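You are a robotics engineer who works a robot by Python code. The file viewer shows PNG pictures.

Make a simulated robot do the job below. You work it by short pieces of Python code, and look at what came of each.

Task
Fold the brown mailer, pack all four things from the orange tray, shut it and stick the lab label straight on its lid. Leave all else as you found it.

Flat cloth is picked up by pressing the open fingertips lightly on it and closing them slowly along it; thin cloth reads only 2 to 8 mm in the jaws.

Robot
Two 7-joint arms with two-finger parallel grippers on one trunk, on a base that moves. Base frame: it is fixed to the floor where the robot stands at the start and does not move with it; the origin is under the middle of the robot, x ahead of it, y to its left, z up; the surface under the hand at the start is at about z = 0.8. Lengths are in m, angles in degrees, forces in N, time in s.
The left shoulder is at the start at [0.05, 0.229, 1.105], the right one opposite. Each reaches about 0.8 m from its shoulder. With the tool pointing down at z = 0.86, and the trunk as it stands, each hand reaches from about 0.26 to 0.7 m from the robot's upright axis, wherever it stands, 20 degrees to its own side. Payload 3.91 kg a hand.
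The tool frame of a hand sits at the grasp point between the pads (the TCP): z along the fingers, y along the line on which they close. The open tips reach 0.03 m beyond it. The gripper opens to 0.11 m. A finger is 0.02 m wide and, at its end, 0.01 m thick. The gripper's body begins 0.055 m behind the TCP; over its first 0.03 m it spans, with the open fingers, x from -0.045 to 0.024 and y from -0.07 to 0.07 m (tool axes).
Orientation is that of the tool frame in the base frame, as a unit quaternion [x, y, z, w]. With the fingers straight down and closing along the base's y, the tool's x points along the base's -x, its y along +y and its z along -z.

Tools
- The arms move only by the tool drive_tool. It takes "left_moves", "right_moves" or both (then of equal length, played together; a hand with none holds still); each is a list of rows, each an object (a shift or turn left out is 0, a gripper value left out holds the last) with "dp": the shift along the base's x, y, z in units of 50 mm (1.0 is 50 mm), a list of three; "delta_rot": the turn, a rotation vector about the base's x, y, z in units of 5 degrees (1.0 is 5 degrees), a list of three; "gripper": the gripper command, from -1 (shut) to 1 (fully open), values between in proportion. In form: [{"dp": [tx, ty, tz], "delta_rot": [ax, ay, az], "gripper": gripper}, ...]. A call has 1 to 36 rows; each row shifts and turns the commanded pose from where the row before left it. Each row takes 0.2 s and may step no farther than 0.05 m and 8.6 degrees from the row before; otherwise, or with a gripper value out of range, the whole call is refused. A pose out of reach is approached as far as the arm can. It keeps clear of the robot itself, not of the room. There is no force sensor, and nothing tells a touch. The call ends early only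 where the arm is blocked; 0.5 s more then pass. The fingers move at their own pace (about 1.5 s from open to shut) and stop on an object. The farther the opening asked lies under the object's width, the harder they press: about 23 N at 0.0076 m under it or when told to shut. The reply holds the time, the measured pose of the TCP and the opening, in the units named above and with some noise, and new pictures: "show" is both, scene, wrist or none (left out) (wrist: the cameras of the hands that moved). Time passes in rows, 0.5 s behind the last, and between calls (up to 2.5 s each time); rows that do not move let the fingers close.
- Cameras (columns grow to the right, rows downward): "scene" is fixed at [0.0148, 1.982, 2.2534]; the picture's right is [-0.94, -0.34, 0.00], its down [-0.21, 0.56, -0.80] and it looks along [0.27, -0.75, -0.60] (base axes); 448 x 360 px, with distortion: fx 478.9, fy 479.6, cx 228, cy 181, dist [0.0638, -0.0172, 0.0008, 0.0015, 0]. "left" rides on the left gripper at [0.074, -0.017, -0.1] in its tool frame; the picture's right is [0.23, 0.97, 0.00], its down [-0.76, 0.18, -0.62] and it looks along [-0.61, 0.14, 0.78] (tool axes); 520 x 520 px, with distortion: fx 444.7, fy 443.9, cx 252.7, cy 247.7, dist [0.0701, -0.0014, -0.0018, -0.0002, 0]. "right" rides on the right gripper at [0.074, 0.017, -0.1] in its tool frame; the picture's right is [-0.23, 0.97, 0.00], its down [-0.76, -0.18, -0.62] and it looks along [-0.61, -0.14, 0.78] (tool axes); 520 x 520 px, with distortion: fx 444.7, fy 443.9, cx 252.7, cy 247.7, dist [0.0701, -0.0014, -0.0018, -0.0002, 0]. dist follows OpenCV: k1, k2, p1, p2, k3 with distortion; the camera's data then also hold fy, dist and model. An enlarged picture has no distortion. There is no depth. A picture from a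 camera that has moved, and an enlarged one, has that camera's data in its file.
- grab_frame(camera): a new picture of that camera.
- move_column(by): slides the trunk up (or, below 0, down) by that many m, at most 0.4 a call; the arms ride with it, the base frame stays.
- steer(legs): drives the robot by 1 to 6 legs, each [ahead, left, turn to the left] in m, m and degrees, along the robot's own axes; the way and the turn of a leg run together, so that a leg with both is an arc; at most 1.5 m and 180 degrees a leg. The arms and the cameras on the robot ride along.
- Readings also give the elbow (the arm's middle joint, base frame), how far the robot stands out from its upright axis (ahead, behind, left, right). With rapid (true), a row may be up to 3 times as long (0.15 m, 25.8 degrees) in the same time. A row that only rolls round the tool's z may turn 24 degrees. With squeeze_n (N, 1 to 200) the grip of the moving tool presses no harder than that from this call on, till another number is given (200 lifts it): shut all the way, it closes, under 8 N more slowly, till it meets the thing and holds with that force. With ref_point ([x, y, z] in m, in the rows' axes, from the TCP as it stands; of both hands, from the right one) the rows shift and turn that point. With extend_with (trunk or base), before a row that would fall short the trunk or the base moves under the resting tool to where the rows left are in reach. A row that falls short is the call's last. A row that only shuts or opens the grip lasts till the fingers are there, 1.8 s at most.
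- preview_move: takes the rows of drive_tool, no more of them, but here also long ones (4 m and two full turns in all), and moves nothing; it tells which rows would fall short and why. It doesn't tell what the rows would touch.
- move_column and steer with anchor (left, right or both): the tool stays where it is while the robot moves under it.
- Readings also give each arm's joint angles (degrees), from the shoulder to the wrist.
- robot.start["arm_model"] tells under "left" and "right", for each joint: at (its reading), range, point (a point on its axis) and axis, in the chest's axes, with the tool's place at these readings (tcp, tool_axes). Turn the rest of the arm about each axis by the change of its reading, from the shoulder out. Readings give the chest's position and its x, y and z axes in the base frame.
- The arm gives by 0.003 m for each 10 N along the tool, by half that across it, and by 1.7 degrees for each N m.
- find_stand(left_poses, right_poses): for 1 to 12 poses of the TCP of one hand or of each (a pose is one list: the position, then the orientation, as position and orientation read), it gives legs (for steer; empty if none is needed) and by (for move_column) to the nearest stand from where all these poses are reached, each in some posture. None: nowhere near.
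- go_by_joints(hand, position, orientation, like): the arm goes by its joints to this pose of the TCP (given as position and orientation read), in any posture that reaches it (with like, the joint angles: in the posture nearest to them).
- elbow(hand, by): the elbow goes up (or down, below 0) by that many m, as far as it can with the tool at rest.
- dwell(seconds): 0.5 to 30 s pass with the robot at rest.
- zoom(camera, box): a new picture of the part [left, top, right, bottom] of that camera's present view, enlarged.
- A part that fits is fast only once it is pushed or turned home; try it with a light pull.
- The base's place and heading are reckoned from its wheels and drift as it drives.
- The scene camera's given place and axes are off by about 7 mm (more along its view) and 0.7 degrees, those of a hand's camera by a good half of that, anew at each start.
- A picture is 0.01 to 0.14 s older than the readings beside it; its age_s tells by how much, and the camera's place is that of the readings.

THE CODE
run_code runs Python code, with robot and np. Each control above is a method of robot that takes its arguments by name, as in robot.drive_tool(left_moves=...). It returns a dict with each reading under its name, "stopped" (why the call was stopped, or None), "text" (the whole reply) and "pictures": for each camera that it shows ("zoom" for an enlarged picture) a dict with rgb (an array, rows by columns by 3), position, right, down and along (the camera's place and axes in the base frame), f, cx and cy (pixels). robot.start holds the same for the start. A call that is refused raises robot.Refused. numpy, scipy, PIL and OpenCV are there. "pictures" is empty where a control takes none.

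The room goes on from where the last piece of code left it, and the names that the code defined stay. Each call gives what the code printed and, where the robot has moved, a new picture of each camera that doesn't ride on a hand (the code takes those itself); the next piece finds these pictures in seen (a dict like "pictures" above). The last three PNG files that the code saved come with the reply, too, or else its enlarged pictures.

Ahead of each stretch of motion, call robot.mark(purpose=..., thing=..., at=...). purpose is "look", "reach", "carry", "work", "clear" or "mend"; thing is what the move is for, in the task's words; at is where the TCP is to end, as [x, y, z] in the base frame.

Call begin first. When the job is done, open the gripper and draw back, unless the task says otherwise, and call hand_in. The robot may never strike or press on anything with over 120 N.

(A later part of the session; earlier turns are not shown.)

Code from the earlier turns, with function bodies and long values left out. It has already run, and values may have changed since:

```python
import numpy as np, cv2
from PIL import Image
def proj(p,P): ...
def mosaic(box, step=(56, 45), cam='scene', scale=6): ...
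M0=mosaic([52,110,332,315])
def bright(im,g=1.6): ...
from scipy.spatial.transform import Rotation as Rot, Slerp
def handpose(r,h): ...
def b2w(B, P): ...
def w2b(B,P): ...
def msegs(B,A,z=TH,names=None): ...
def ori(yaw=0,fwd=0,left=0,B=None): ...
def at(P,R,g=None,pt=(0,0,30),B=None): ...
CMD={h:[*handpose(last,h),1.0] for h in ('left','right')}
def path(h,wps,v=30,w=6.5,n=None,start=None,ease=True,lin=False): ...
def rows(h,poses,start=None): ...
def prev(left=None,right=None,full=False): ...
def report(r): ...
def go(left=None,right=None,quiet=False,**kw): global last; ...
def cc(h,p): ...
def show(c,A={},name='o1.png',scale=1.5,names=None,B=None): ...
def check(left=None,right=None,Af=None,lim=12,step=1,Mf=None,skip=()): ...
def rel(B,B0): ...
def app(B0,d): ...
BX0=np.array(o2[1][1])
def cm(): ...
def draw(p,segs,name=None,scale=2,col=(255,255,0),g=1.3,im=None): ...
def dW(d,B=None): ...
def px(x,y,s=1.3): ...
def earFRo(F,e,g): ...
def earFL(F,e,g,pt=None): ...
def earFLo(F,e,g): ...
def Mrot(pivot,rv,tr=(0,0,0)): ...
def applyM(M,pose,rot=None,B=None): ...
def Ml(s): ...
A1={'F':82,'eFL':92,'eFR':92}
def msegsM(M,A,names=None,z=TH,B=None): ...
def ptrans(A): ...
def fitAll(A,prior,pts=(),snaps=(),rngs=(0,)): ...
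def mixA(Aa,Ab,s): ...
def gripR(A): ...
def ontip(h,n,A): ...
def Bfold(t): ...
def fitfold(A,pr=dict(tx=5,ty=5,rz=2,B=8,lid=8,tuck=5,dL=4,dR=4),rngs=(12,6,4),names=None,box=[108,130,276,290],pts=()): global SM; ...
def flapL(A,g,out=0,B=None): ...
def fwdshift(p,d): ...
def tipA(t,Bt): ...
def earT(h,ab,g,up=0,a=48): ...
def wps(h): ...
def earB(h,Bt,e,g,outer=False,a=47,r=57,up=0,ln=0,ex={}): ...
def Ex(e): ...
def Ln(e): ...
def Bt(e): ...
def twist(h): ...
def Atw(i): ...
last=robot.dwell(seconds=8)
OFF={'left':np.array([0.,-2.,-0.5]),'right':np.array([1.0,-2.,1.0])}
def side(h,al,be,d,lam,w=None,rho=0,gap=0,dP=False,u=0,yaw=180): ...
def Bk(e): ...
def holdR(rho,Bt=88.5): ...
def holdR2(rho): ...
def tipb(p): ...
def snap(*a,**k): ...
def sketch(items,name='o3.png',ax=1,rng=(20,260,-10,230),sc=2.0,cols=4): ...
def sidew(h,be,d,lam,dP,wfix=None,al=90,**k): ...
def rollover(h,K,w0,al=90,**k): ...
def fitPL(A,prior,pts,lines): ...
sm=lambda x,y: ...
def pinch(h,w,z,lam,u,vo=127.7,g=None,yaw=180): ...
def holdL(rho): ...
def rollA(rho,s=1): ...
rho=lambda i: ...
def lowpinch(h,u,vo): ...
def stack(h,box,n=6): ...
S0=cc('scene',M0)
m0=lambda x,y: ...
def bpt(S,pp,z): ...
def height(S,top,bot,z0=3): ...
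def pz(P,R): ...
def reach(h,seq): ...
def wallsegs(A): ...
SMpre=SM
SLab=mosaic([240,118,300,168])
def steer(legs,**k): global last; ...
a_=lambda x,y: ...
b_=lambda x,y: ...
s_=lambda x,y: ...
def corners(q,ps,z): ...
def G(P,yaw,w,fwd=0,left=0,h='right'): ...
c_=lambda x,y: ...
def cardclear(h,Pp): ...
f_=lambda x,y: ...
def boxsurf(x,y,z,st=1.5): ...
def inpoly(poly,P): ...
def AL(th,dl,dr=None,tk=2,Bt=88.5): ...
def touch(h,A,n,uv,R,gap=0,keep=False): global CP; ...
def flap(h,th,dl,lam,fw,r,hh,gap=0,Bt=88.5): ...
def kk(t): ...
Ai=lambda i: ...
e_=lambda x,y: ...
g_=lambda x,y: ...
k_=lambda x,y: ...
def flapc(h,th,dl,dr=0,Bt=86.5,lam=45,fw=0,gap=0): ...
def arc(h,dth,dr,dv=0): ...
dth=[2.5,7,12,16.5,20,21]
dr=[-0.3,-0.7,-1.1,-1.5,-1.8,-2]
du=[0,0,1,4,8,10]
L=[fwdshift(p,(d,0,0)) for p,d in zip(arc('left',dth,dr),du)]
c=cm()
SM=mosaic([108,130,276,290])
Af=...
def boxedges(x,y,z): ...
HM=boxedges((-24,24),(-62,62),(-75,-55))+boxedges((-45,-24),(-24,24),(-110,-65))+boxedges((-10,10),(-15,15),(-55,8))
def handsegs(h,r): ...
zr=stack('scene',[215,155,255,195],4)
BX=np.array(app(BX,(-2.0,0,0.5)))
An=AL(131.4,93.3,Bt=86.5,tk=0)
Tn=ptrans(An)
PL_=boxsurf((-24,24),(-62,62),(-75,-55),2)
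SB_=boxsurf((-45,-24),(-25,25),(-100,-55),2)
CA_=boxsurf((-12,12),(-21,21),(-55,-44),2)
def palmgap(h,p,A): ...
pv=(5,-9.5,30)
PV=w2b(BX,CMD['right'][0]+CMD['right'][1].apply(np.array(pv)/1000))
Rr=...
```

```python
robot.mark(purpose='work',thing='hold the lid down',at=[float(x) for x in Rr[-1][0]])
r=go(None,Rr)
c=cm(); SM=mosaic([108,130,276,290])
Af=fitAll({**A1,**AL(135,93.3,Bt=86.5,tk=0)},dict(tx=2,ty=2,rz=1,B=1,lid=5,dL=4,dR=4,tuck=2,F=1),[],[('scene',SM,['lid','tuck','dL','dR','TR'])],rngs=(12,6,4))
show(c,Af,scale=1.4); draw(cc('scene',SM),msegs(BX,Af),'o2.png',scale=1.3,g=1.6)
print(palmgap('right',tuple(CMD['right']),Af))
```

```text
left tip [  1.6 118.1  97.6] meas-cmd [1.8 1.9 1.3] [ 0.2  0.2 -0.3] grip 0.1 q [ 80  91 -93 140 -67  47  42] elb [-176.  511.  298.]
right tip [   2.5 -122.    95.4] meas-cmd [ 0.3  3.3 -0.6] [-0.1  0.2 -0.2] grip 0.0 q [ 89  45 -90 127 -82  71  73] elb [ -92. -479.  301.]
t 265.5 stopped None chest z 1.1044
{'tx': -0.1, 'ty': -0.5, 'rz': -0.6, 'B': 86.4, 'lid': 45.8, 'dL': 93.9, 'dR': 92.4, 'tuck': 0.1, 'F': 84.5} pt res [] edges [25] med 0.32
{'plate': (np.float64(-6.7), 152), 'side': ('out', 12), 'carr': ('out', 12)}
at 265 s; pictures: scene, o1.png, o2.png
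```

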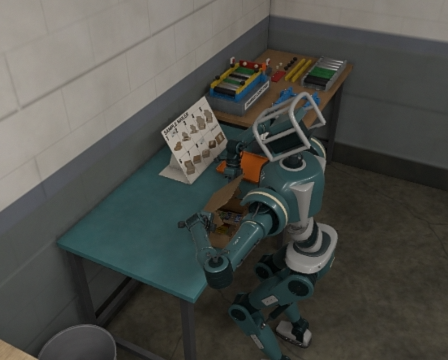

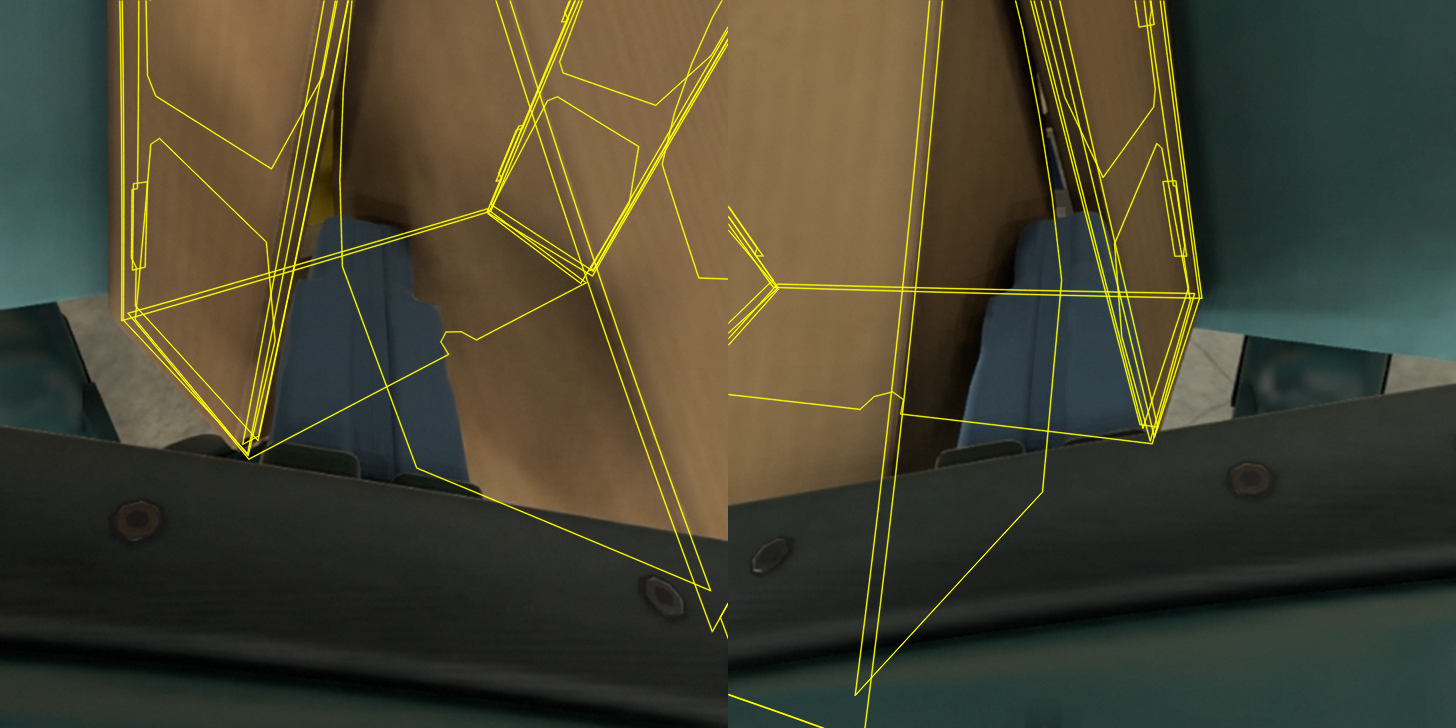

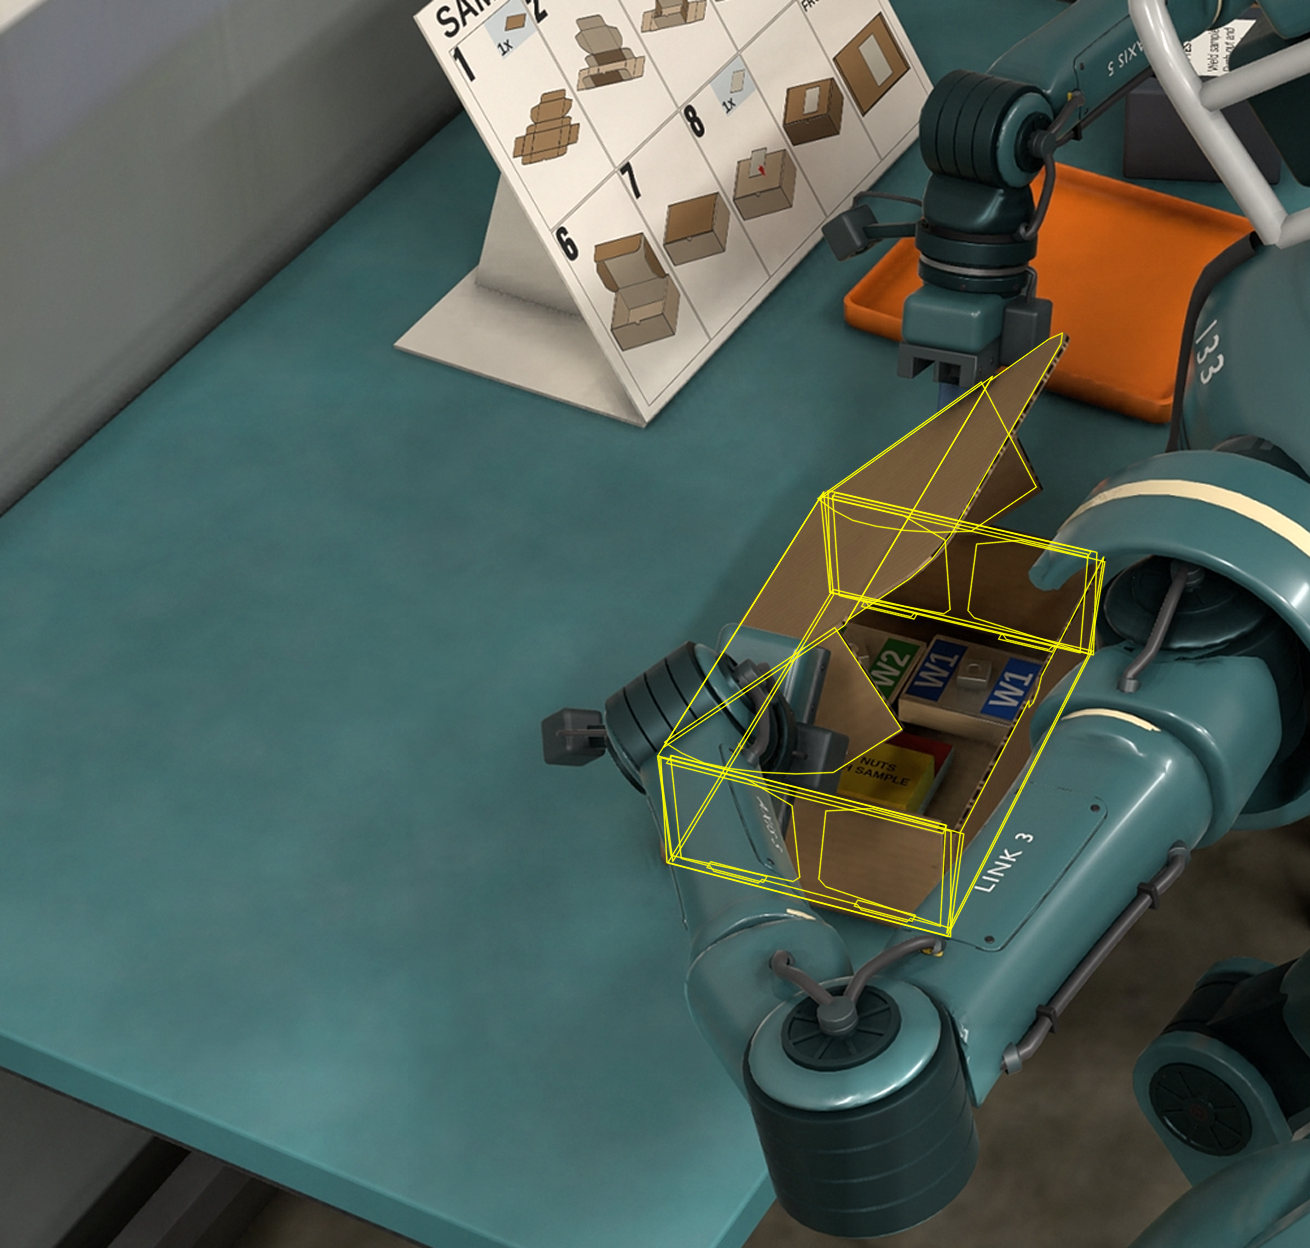

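```python
BX=np.array(app(BX,(-0.5,-0.3,-0.5))); TEDGE=-181.6-rel(BX,BX0)[0]
OFF['left']=np.array([-1.5,-2,-2.0]); OFF['right']=np.array([0.5,-3,1.0])
RL=ori(180,fwd=-22,left=-28)
def lidp(th,gap=0,r=122,v=78,R=None): return touch('left',AL(th,90,Bt=86.5,tk=0),'lid',(160.8+r,v),RL if R is None else R,gap)
cur=tipb(CMD['left'])
lw=[at(cur+[6,12,8],ori(180,fwd=-2,left=-44),-1),at((24,132,165),ori(180,fwd=-14,left=-36),-1),lidp(132.2,16),lidp(132.2,0),lidp(135)]
L=path('left',lw,v=[14,30,30,14,10])
An=AL(132.2,90,Bt=86.5,tk=0)
check(L,None,An,lim=14); prev(L,None); print([tipb(p).round().tolist() for p in L])
def tuckp(th,tk,fw,gap=0,d=50,v=-25,lam=0): return touch('right',AL(th,90,Bt=86.5,tk=tk),'tuck',(321.07+d,v),ori(180,fwd=fw,left=lam),gap)
seq=[at((0,-150,190),ori(180,left=20),-1),at((-50,-70,250),ori(180,left=5),-1),tuckp(146,0,0,10),tuckp(146,45,8),tuckp(146,100,18),tuckp(158,100,18)]
print([tipb(p).round().tolist() for p in seq])
print(robot.preview_move(left_moves=rows('left',[lidp(135),lidp(146),lidp(146),lidp(146),lidp(146),lidp(158)]),right_moves=rows('right',seq))['text'])
print('axis',w2b(BX,np.array(last['chest position'])))
```

```text
9 rows; close: {'Lfing-dL': (-0.7, 0), 'Lfing-SL': (10.4, 0), 'Lfing-TL': (10.3, 0), 'Lfing-IL': (13.9, 0), 'Rfing-lid': (13.4, 8), 'Rfing-dR': (-0.1, 0), 'Rfing-SR': (13.0, 0), 'Rfing-TR': (13.1, 8), 'Rbody-lid': (-0.4, 0), 'Rbody-tuck': (2.1, 0), 'Rbody-dR': (0.6, 8), 'Lfing-lid': (-0.7, 8)}
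9 rows: every row is in reach
[[1.0, 123.0, 98.0], [7.0, 129.0, 108.0], [17.0, 130.0, 134.0], [24.0, 132.0, 161.0], [24.0, 118.0, 175.0], [23.0, 83.0, 184.0], [20.0, 76.0, 183.0], [9.0, 76.0, 173.0], [6.0, 76.0, 171.0]]
[[-0.0, -150.0, 190.0], [-50.0, -70.0, 250.0], [-77.0, -28.0, 213.0], [-95.0, -28.0, 163.0], [-74.0, -28.0, 128.0], [-81.0, -28.0, 94.0]]
right hand would fall short: row 6 (row 6: the arm would meet the robot's body; short by 0.035 m and 0.0 degrees; the last pose is in reach with the trunk moved by -0.15 m; with extend_with the robot looks for a place from which the rows are in reach)
axis [-311.7213  -15.1285  303.7234]
at 265 s; pictures: scene
```

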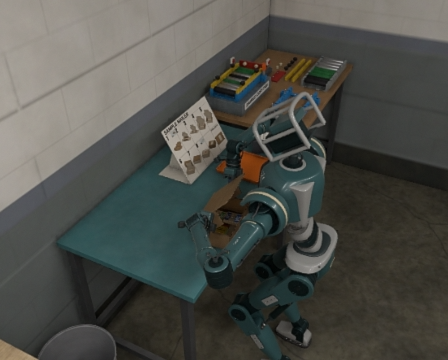

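```python
draw(SLab,[],'o1.png',scale=4,g=1.5)
Image.fromarray(cv2.resize(bright(SMpre['rgb'],1.6)[0:170,830:1008],None,fx=6,fy=6,interpolation=cv2.INTER_CUBIC)).save('o2.png')
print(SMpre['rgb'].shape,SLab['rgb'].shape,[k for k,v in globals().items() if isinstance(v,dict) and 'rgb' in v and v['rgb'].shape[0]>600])
```

```text
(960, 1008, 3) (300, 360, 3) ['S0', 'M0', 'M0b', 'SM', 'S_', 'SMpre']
at 265 s; pictures: o1.png, o2.png
```

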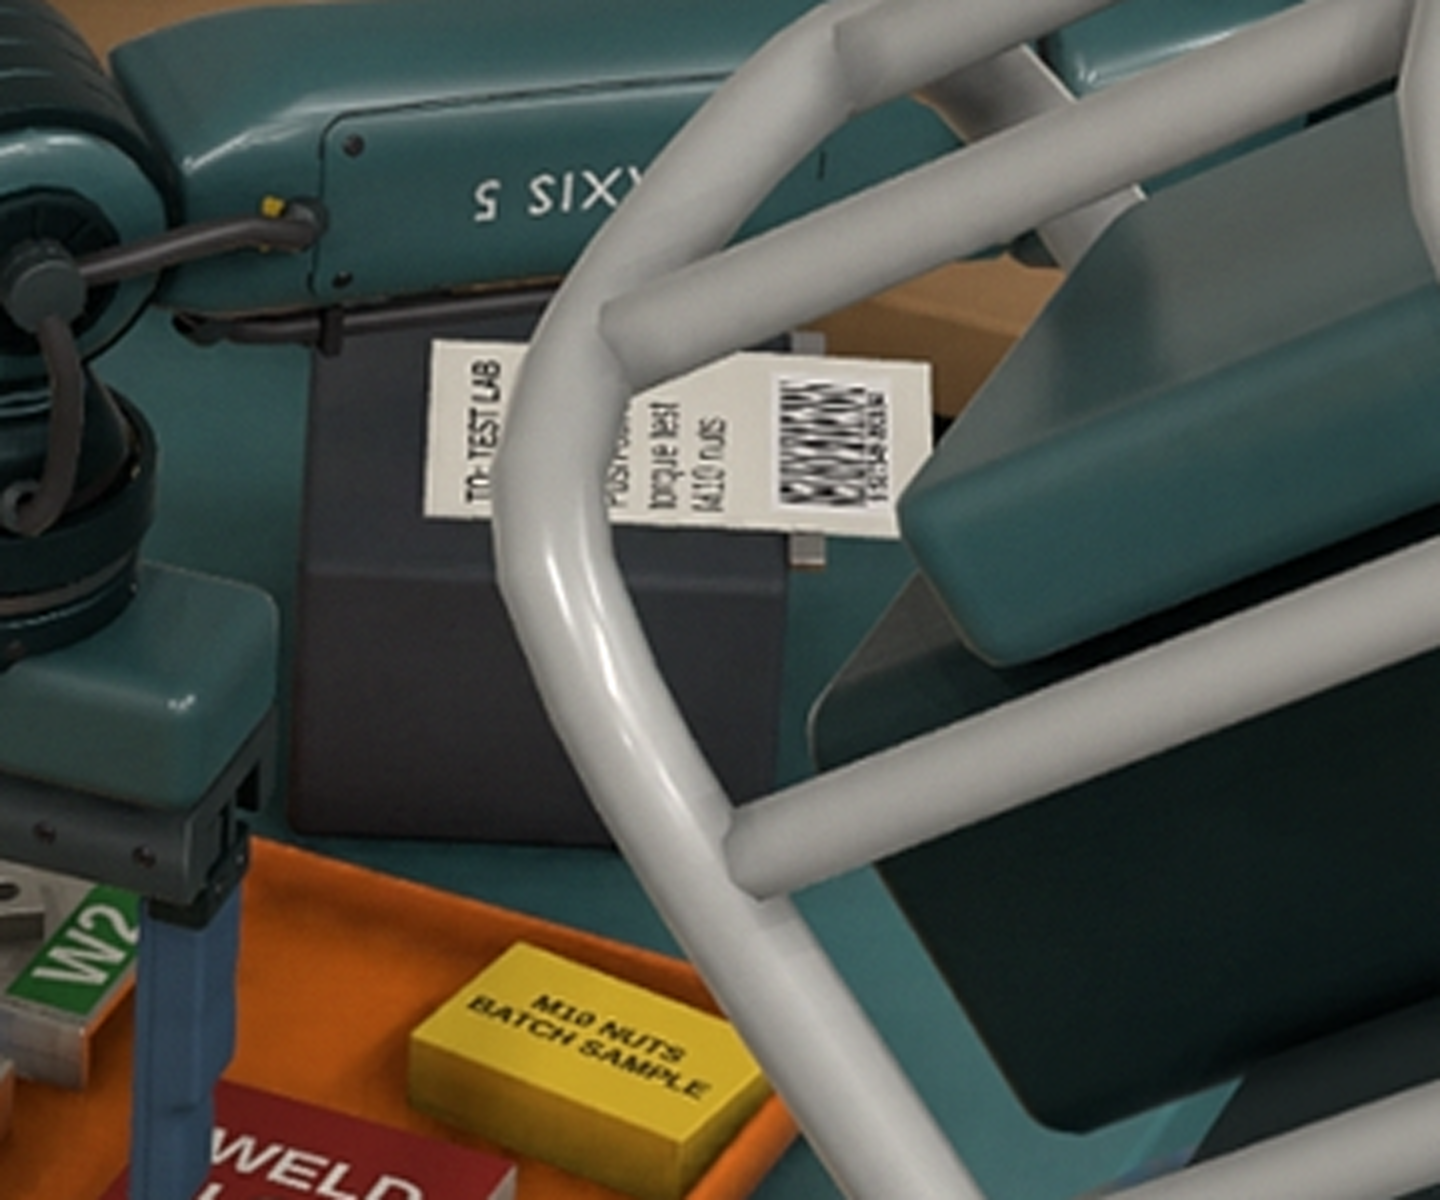

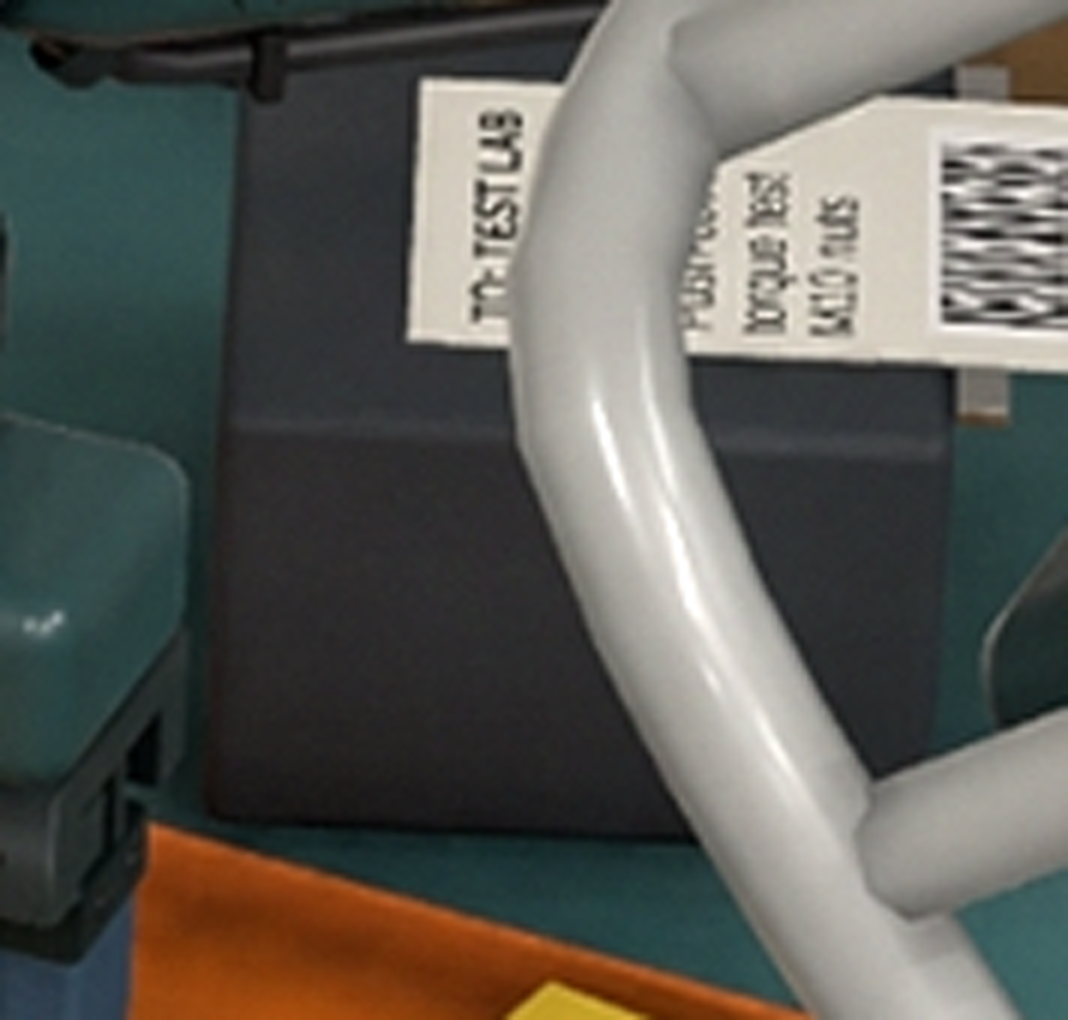

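```python
qL=cc('scene',SLab); l_=lambda x,y:px(x,y,4)
b=bpt(qL,l_(290,832),0); zs=np.arange(40,120,.5); hz=zs[np.argmin([abs(proj(qL,b2w(BX,[b[0],b[1],z]))[0][1]-l_(300,565)[1]) for z in zs])]
print('dispenser corner',b.round(),'height',hz,bpt(qL,l_(612,845),0).round())
for z in (hz,hz+3):
    Q=np.array([bpt(qL,l_(425,516),z),bpt(qL,l_(433,340),z),bpt(qL,l_(932,364),z),bpt(S0 if 0 else cc('scene',M0),m0(1246,318),z)]); e=np.roll(Q,-1,0)-Q
    print(Q.round(1).tolist(),np.linalg.norm(e,axis=1).round(1),np.degrees(np.arctan2(e[:,1],e[:,0])).round(1))
print('peel edge',bpt(qL,l_(824,565),hz).round(),bpt(qL,l_(826,333),hz).round(),'body front',bpt(qL,l_(790,560),hz).round())
LQ=Q
```

```text
dispenser corner [  55. -620.    0.] height 72.0 [ -15. -640.    0.]
[[34.8, -648.6, 72.0], [55.6, -722.4, 72.0], [-55.6, -751.5, 72.0], [-75.8, -678.0, 72.0]] [ 76.7 114.9  76.3 114.4] [ -74.2 -165.3  105.4   14.9]
[[33.5, -644.0, 75.0], [54.3, -717.6, 75.0], [-56.7, -746.7, 75.0], [-76.9, -673.3, 75.0]] [ 76.5 114.7  76.1 114.2] [ -74.2 -165.3  105.4   14.9]
peel edge [ -55. -659.   72.] [ -29. -756.   72.] body front [ -48. -659.   72.]
at 265 s; pictures: none, as the robot has not moved
```

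```python
RL=ori(180,fwd=-2,left=-23)
def hor(az,pitch,flip=False):
    """fingers along azimuth az, pitched down; closing line vertical; camera to the right (flip: to the left)"""
    z=np.array([np.cos(np.radians(az))*np.cos(np.radians(pitch)),np.sin(np.radians(az))*np.cos(np.radians(pitch)),-np.sin(np.radians(pitch))])
    x=np.array([np.sin(np.radians(az)),-np.cos(np.radians(az)),0])*(-1 if flip else 1)
    return Rot.from_euler('z',BX[3],degrees=True)*Rot.from_matrix(np.stack([x,np.cross(z,x),z],1))
def sh(p,d): return (p[0]-dW((d[0],d[1],0)),p[1],p[2])
for d in ((-200,-40),(-250,-60),(-250,-120),(-220,-120)):
    s1=[at((0,-150,190),ori(180,left=20),-1),at((-50,-70,250),ori(180,left=5),-1),tuckp(146,0,0,10,v=-35),tuckp(146,45,8,v=-35),tuckp(146,100,18,v=-35),tuckp(158,100,18,v=-35)]
    l1=[lidp(135),lidp(135),lidp(146),lidp(146),lidp(146),lidp(158)]
    print(d,'tuck:',robot.preview_move(left_moves=rows('left',[sh(p,d) for p in l1]),right_moves=rows('right',[sh(p,d) for p in s1]))['text'][:300])
    for flip in (False,True):
        s2=[at((-120,-400,160),ori(180+(-45 if not flip else 45),fwd=40),-1),at((-110,-725,85),hor(15,15,flip),-1),at((-54,-709,73),hor(15,15,flip),-1),at((-70,-600,170),hor(10,15,flip),-1),at((-45,0,130),hor(0,18,flip),-1),at((-45,0,95),hor(0,18,flip),-1),at((-90,0,100),hor(0,18,flip),-1)]
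        l2=[at((40,150,170),ori(180,left=-25),-1)]*4+[at((40,0,120),ori(180,fwd=0,left=-25),-1),at((40,0,88),ori(180,fwd=0,left=-25),-1),at((-10,0,88),ori(180,fwd=0,left=-25),-1)]
        print('   label',flip,robot.preview_move(left_moves=rows('left',[sh(p,d) for p in l2]),right_moves=rows('right',[sh(p,d) for p in s2]))['text'][:330])
```

```text
(-200, -40) tuck: every row is in reach
   label False every row is in reach
   label True right hand would fall short: row 5, 6, 7 (row 5: joint 3, 5 at its end (1 is at the shoulder); short by 0.463 m and 8.0 degrees; another posture of the arm reaches the last pose; with extend_with the robot looks for a place from which the rows are in reach)
(-250, -60) tuck: every row is in reach
   label False every row is in reach
   label True right hand would fall short: row 2, 3, 4, 5, 6, 7 (row 2: joint 3, 7 at its end (1 is at the shoulder); short by 0.067 m and 13.0 degrees; another posture of the arm reaches the last pose; with extend_with the robot looks for a place from which the rows are in reach)
(-250, -120) tuck: every row is in reach
   label False every row is in reach
   label True right hand would fall short: row 5, 6, 7 (row 5: joint 5 at its end (1 is at the shoulder); short by 0.592 m and 11.0 degrees; the last pose is in reach with the trunk moved by -0.1 m; with extend_with the robot looks for a place from which the rows are in reach)
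(-220, -120) tuck: every row is in reach
   label False every row is in reach
   label True right hand would fall short: row 5, 6, 7 (row 5: joint 3, 5 at its end (1 is at the shoulder); short by 0.556 m and 10.0 degrees; another posture of the arm reaches the last pose; with extend_with the robot looks for a place from which the rows are in reach)
at 265 s; pictures: scene
```

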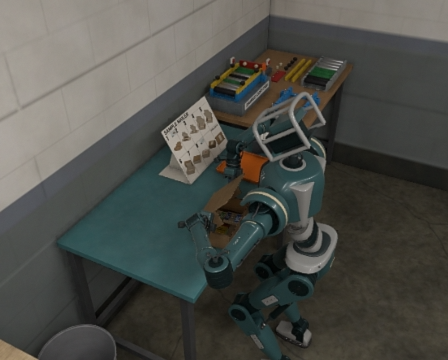

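```python
def lidp(th,gap=0,r=122,v=80,R=None): return touch('left',AL(th,90,Bt=86.5,tk=0),'lid',(160.8+r,v),RL if R is None else R,gap)
cur=tipb(CMD['left'])
lw=[at(cur+[6,12,8],ori(180,fwd=-1,left=-44),-1),at((24,134,165),ori(180,fwd=-6,left=-34),-1),lidp(132.2,16),lidp(132.2,0),lidp(137)]
L=path('left',lw,v=[14,30,30,14,10])
check(L,None,An,lim=14); prev(L,None)
robot.mark(purpose='work',thing='hold the lid down from above',at=[float(x) for x in L[-1][0]])
r=go(L,None)
c=cm(); SM=mosaic([108,130,276,290])
Af=fitAll({**A1,**AL(137,89,Bt=86.5,tk=0)},dict(tx=3,ty=3,rz=1.5,B=1,lid=5,dL=2,dR=3,tuck=2,F=1),[],[('scene',SM,['lid','tuck','dL','dR','TR','SL'])],rngs=(12,6,4))
show(c,Af,scale=1.4); draw(cc('scene',SM),msegs(BX,Af),'o2.png',scale=1.3,g=1.6)
```

```text
9 rows; close: {'Lfing-dL': (-0.4, 0), 'Lfing-SL': (10.8, 0), 'Lfing-TL': (10.7, 0), 'Rfing-lid': (13.4, 8), 'Rfing-dR': (-0.1, 0), 'Rfing-SR': (13.0, 0), 'Rfing-TR': (13.1, 8), 'Rbody-lid': (-0.4, 0), 'Rbody-tuck': (2.1, 0), 'Rbody-dR': (0.6, 8), 'Lfing-lid': (-1.0, 8), 'Lfing-tuck': (12.8, 8)}
9 rows: every row is in reach
left tip [  7.9  79.7 174.5] meas-cmd [4.  1.8 5.6] [-0.1 -0.2 -0.2] grip 0.1 q [103  65 -87 137 -69  74  80] elb [-53. 458. 338.]
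right tip [   4.9 -121.    93.4] meas-cmd [ 1.   3.9 -2.6] [-0.1 -0.1 -0.3] grip 0.0 q [ 90  45 -90 127 -83  71  73] elb [ -91. -480.  303.]
t 267.5 stopped None chest z 1.1047
{'tx': 1.2, 'ty': 0.8, 'rz': -0.8, 'B': 86.3, 'lid': 48.7, 'dL': 88.7, 'dR': 89.0, 'tuck': 0.0, 'F': 84.5} pt res [] edges [5] med 0.12
at 268 s; pictures: scene, o1.png, o2.png
```

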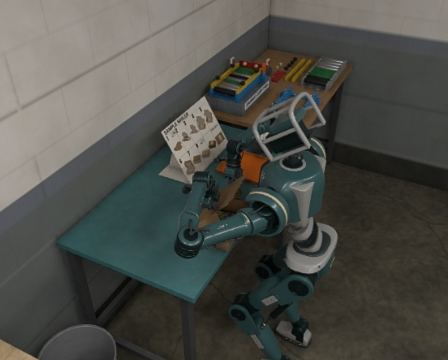

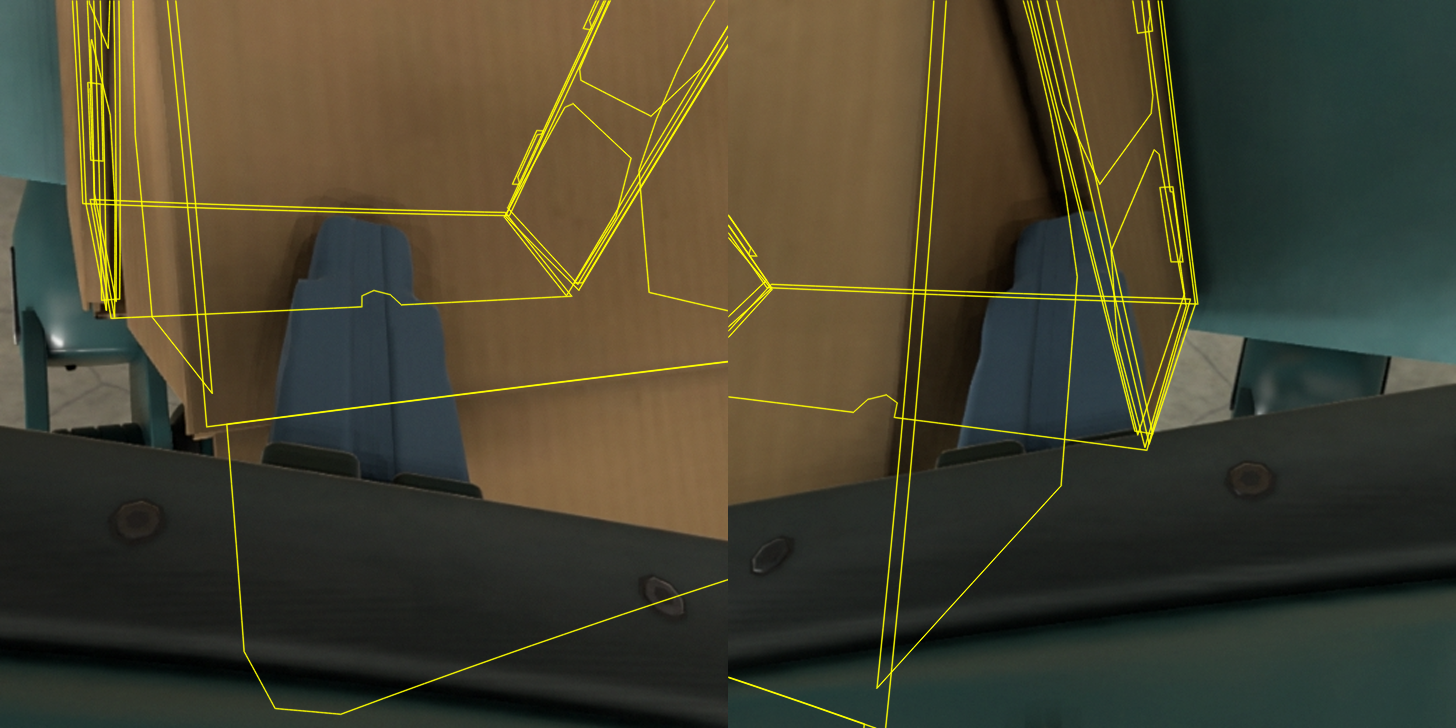

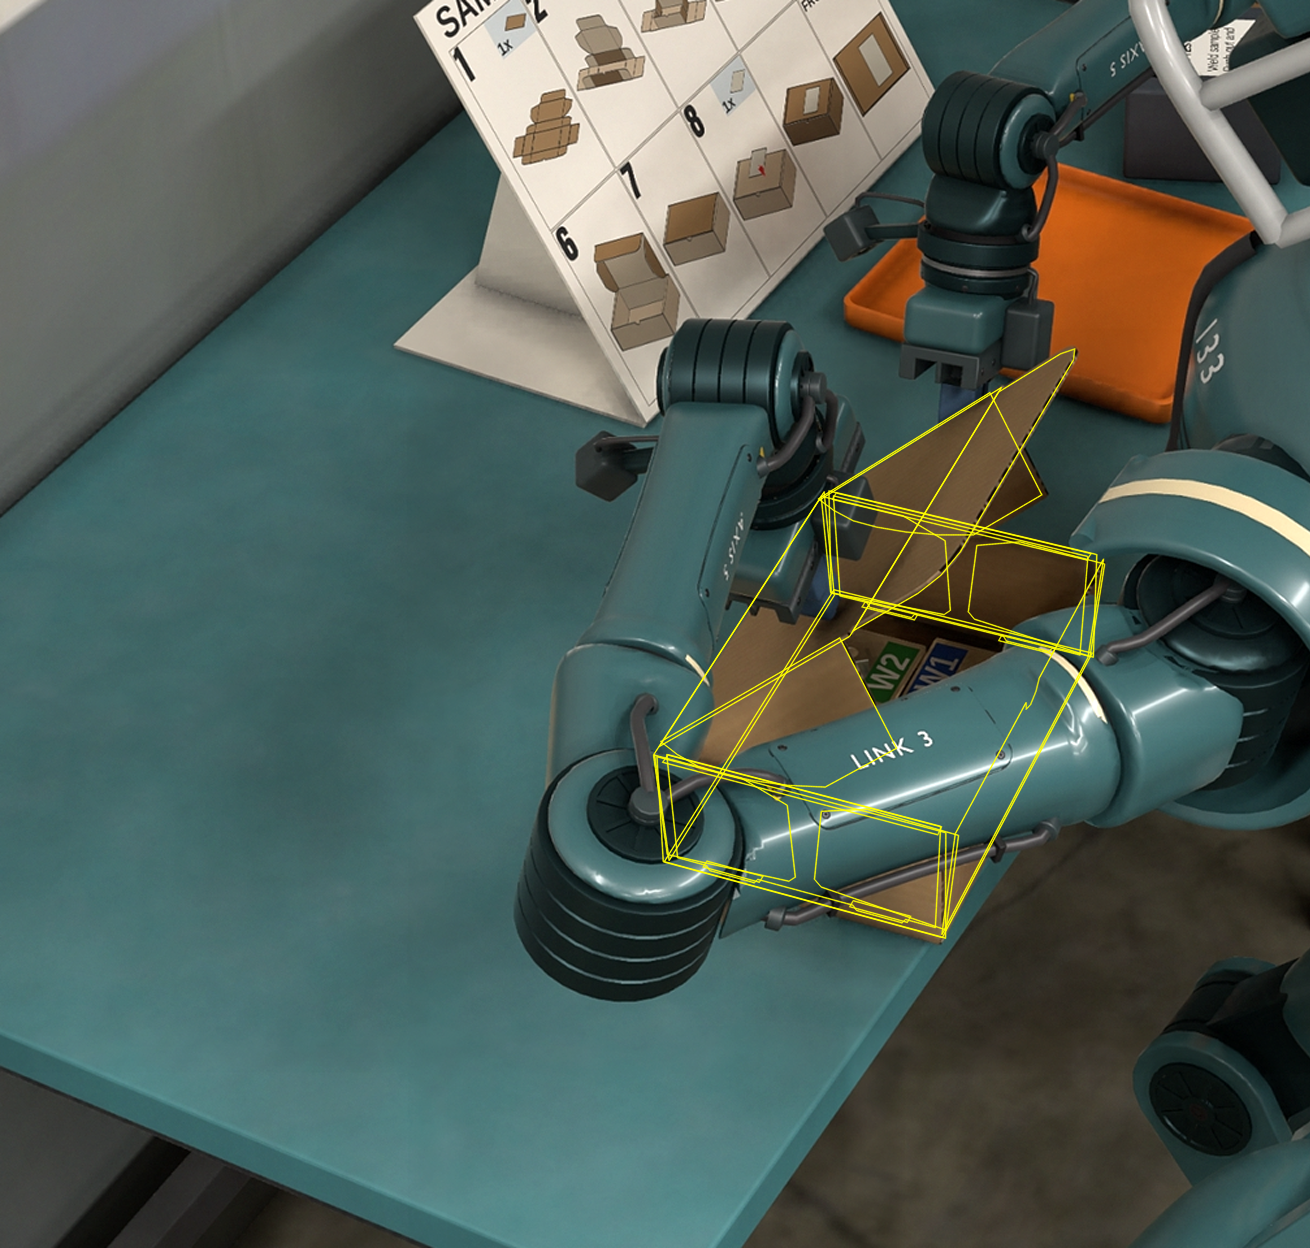

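```python
robot.mark(purpose='reach',thing='tuck flap of the lid',at=[float(x) for x in tuckp(146,0,0,10,v=-35)[0]])
m0_={h:handpose(last,h) for h in CMD}
r=robot.steer(legs=[[-0.208,-0.099,0]],anchor='both'); last=r
print(r['text'][:200], r['robot x, y, heading']); report(r)
c=cm(); SM=mosaic([108,130,276,290])
show(c,Af,scale=1.4); draw(cc('scene',SM),msegs(BX,Af),'o2.png',scale=1.3,g=1.6)
```

```text
time_s: 272.6
left_position: [0.5837, 0.5589, 1.001]
left_orientation: [0.98, -0.01, -0.018, 0.199]
left_grip_width: 0.0001
left_joint angles: [96.9, 53.6, -87.5, 86.4, -67.7, 84.7, 40.9]
left_elbow:  [0.0404, 0.3908, -8.3]
left tip [ 14.6  80.4 172.7] meas-cmd [10.8  2.4  3.8] [ 0.  -0.2 -0.4] grip 0.1 q [ 97  54 -88  86 -68  85  41] elb [-212.  348.  331.]
right tip [  10.8 -119.9   95. ] meas-cmd [ 6.8  5.  -1. ] [ 0.  -0.2 -0.1] grip 0.0 q [ 88  11 -87  65 -77  78  44] elb [-204. -397.  295.]
t 272.6 stopped None chest z 1.1068
at 273 s; pictures: scene, o1.png, o2.png
```

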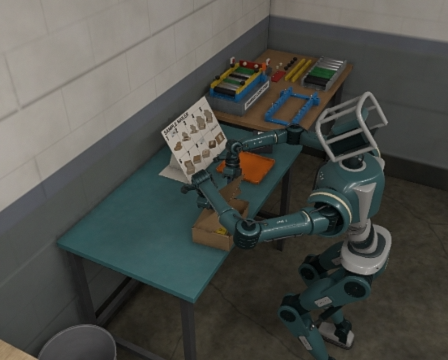

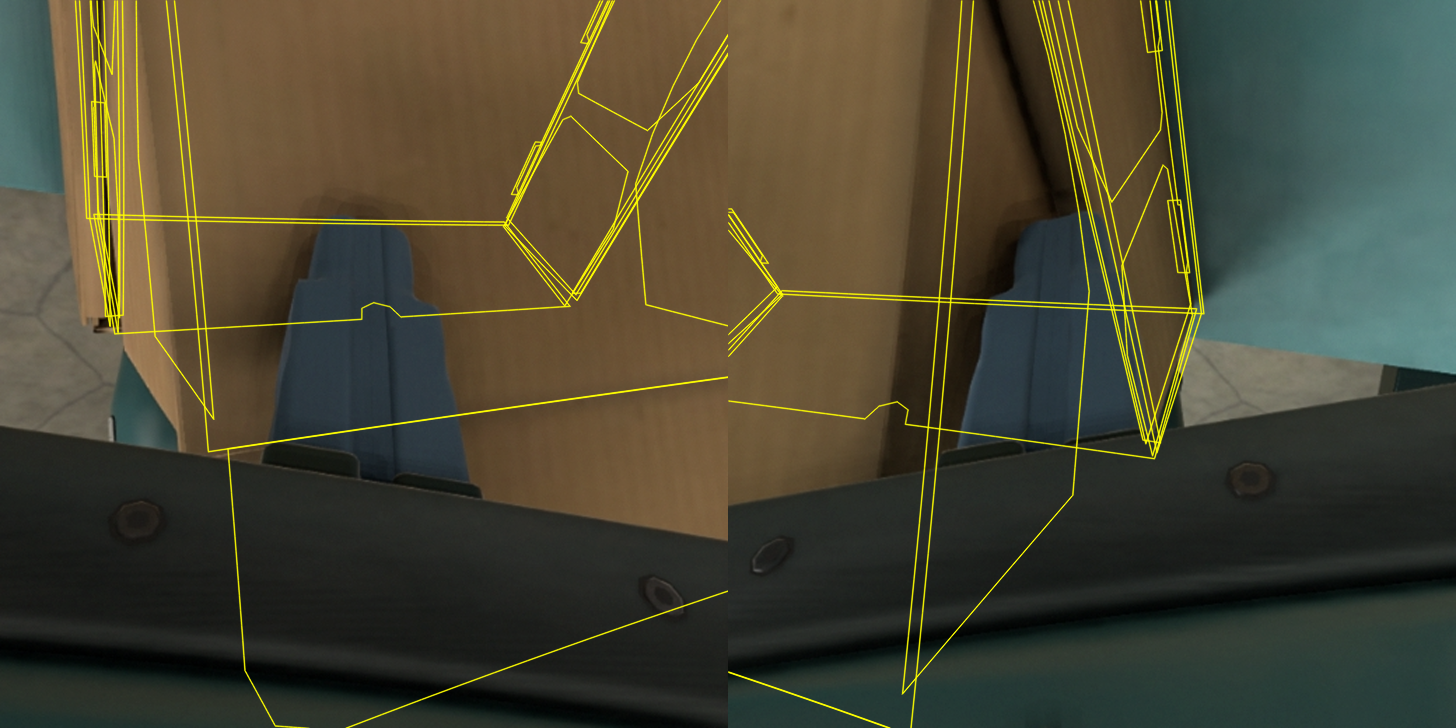

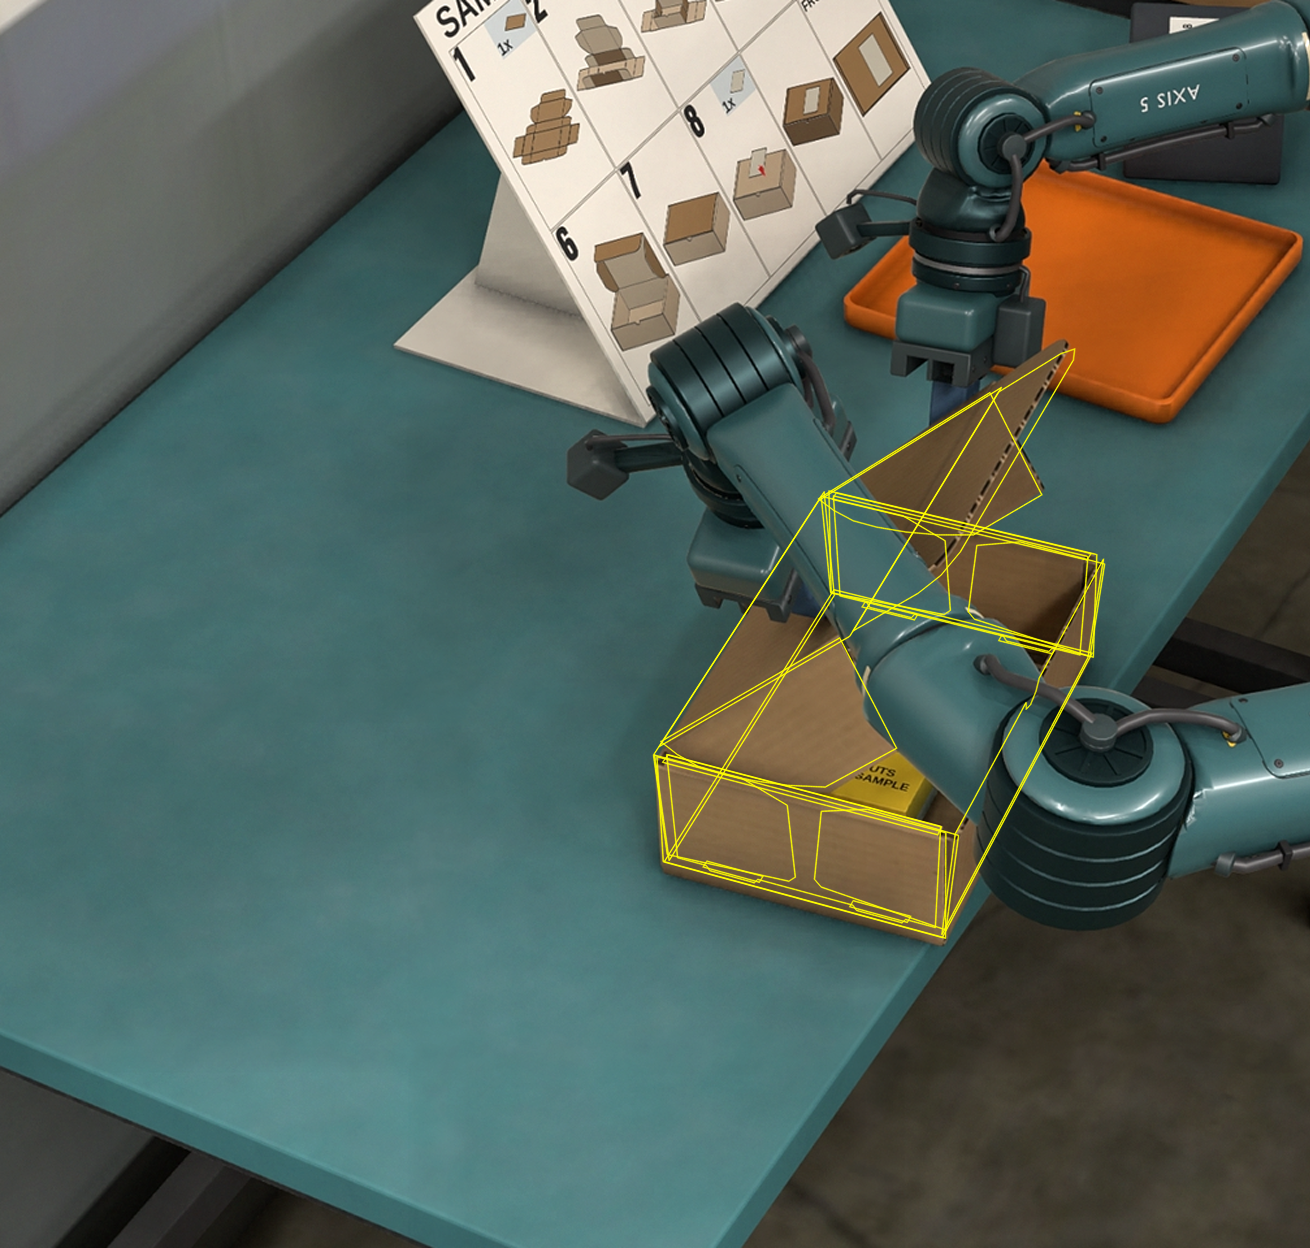

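```python
for h in CMD:
    P,R=handpose(last,h); CMD[h]=[np.array(P),CMD[h][1],CMD[h][2]]
OFF['left']=np.zeros(3); OFF['right']=np.zeros(3)
As=fitAll({**A1,**AL(133,89,Bt=86.5,tk=0),'ty':4},dict(tx=3,ty=4,rz=1.5,B=1,lid=5,dL=2,dR=3,tuck=2,F=1),[('scene',SM,'SL',83.7,125.55,0,g_(662,867)),('scene',SM,'SL',-83.7,125.55,0,g_(942,944)),('scene',SM,'tuck',393,-88.3,3,g_(1066,350))],[('scene',SM,['lid','tuck','dL','dR','TR','SL'])],rngs=(6,4))
draw(cc('scene',SM),msegs(BX,As),'o2.png',scale=1.3,g=1.6)
Image.fromarray(np.hstack([draw(c['left'],[],scale=2.2,g=1.7)[:760,:600],draw(c['right'],[],scale=2.2,g=1.7)[:760,180:880]])).save('o1.png')
```

```text
{'tx': 0.7, 'ty': 3.1, 'rz': -0.5, 'B': 88.2, 'lid': 44.6, 'dL': 84.4, 'dR': 87.3, 'tuck': 0.9, 'F': 84.5} pt res [-1.4  0.9  1.3  0.2  0.6  1.7] edges [15] med 0.56
at 273 s; pictures: o2.png, o1.png
```

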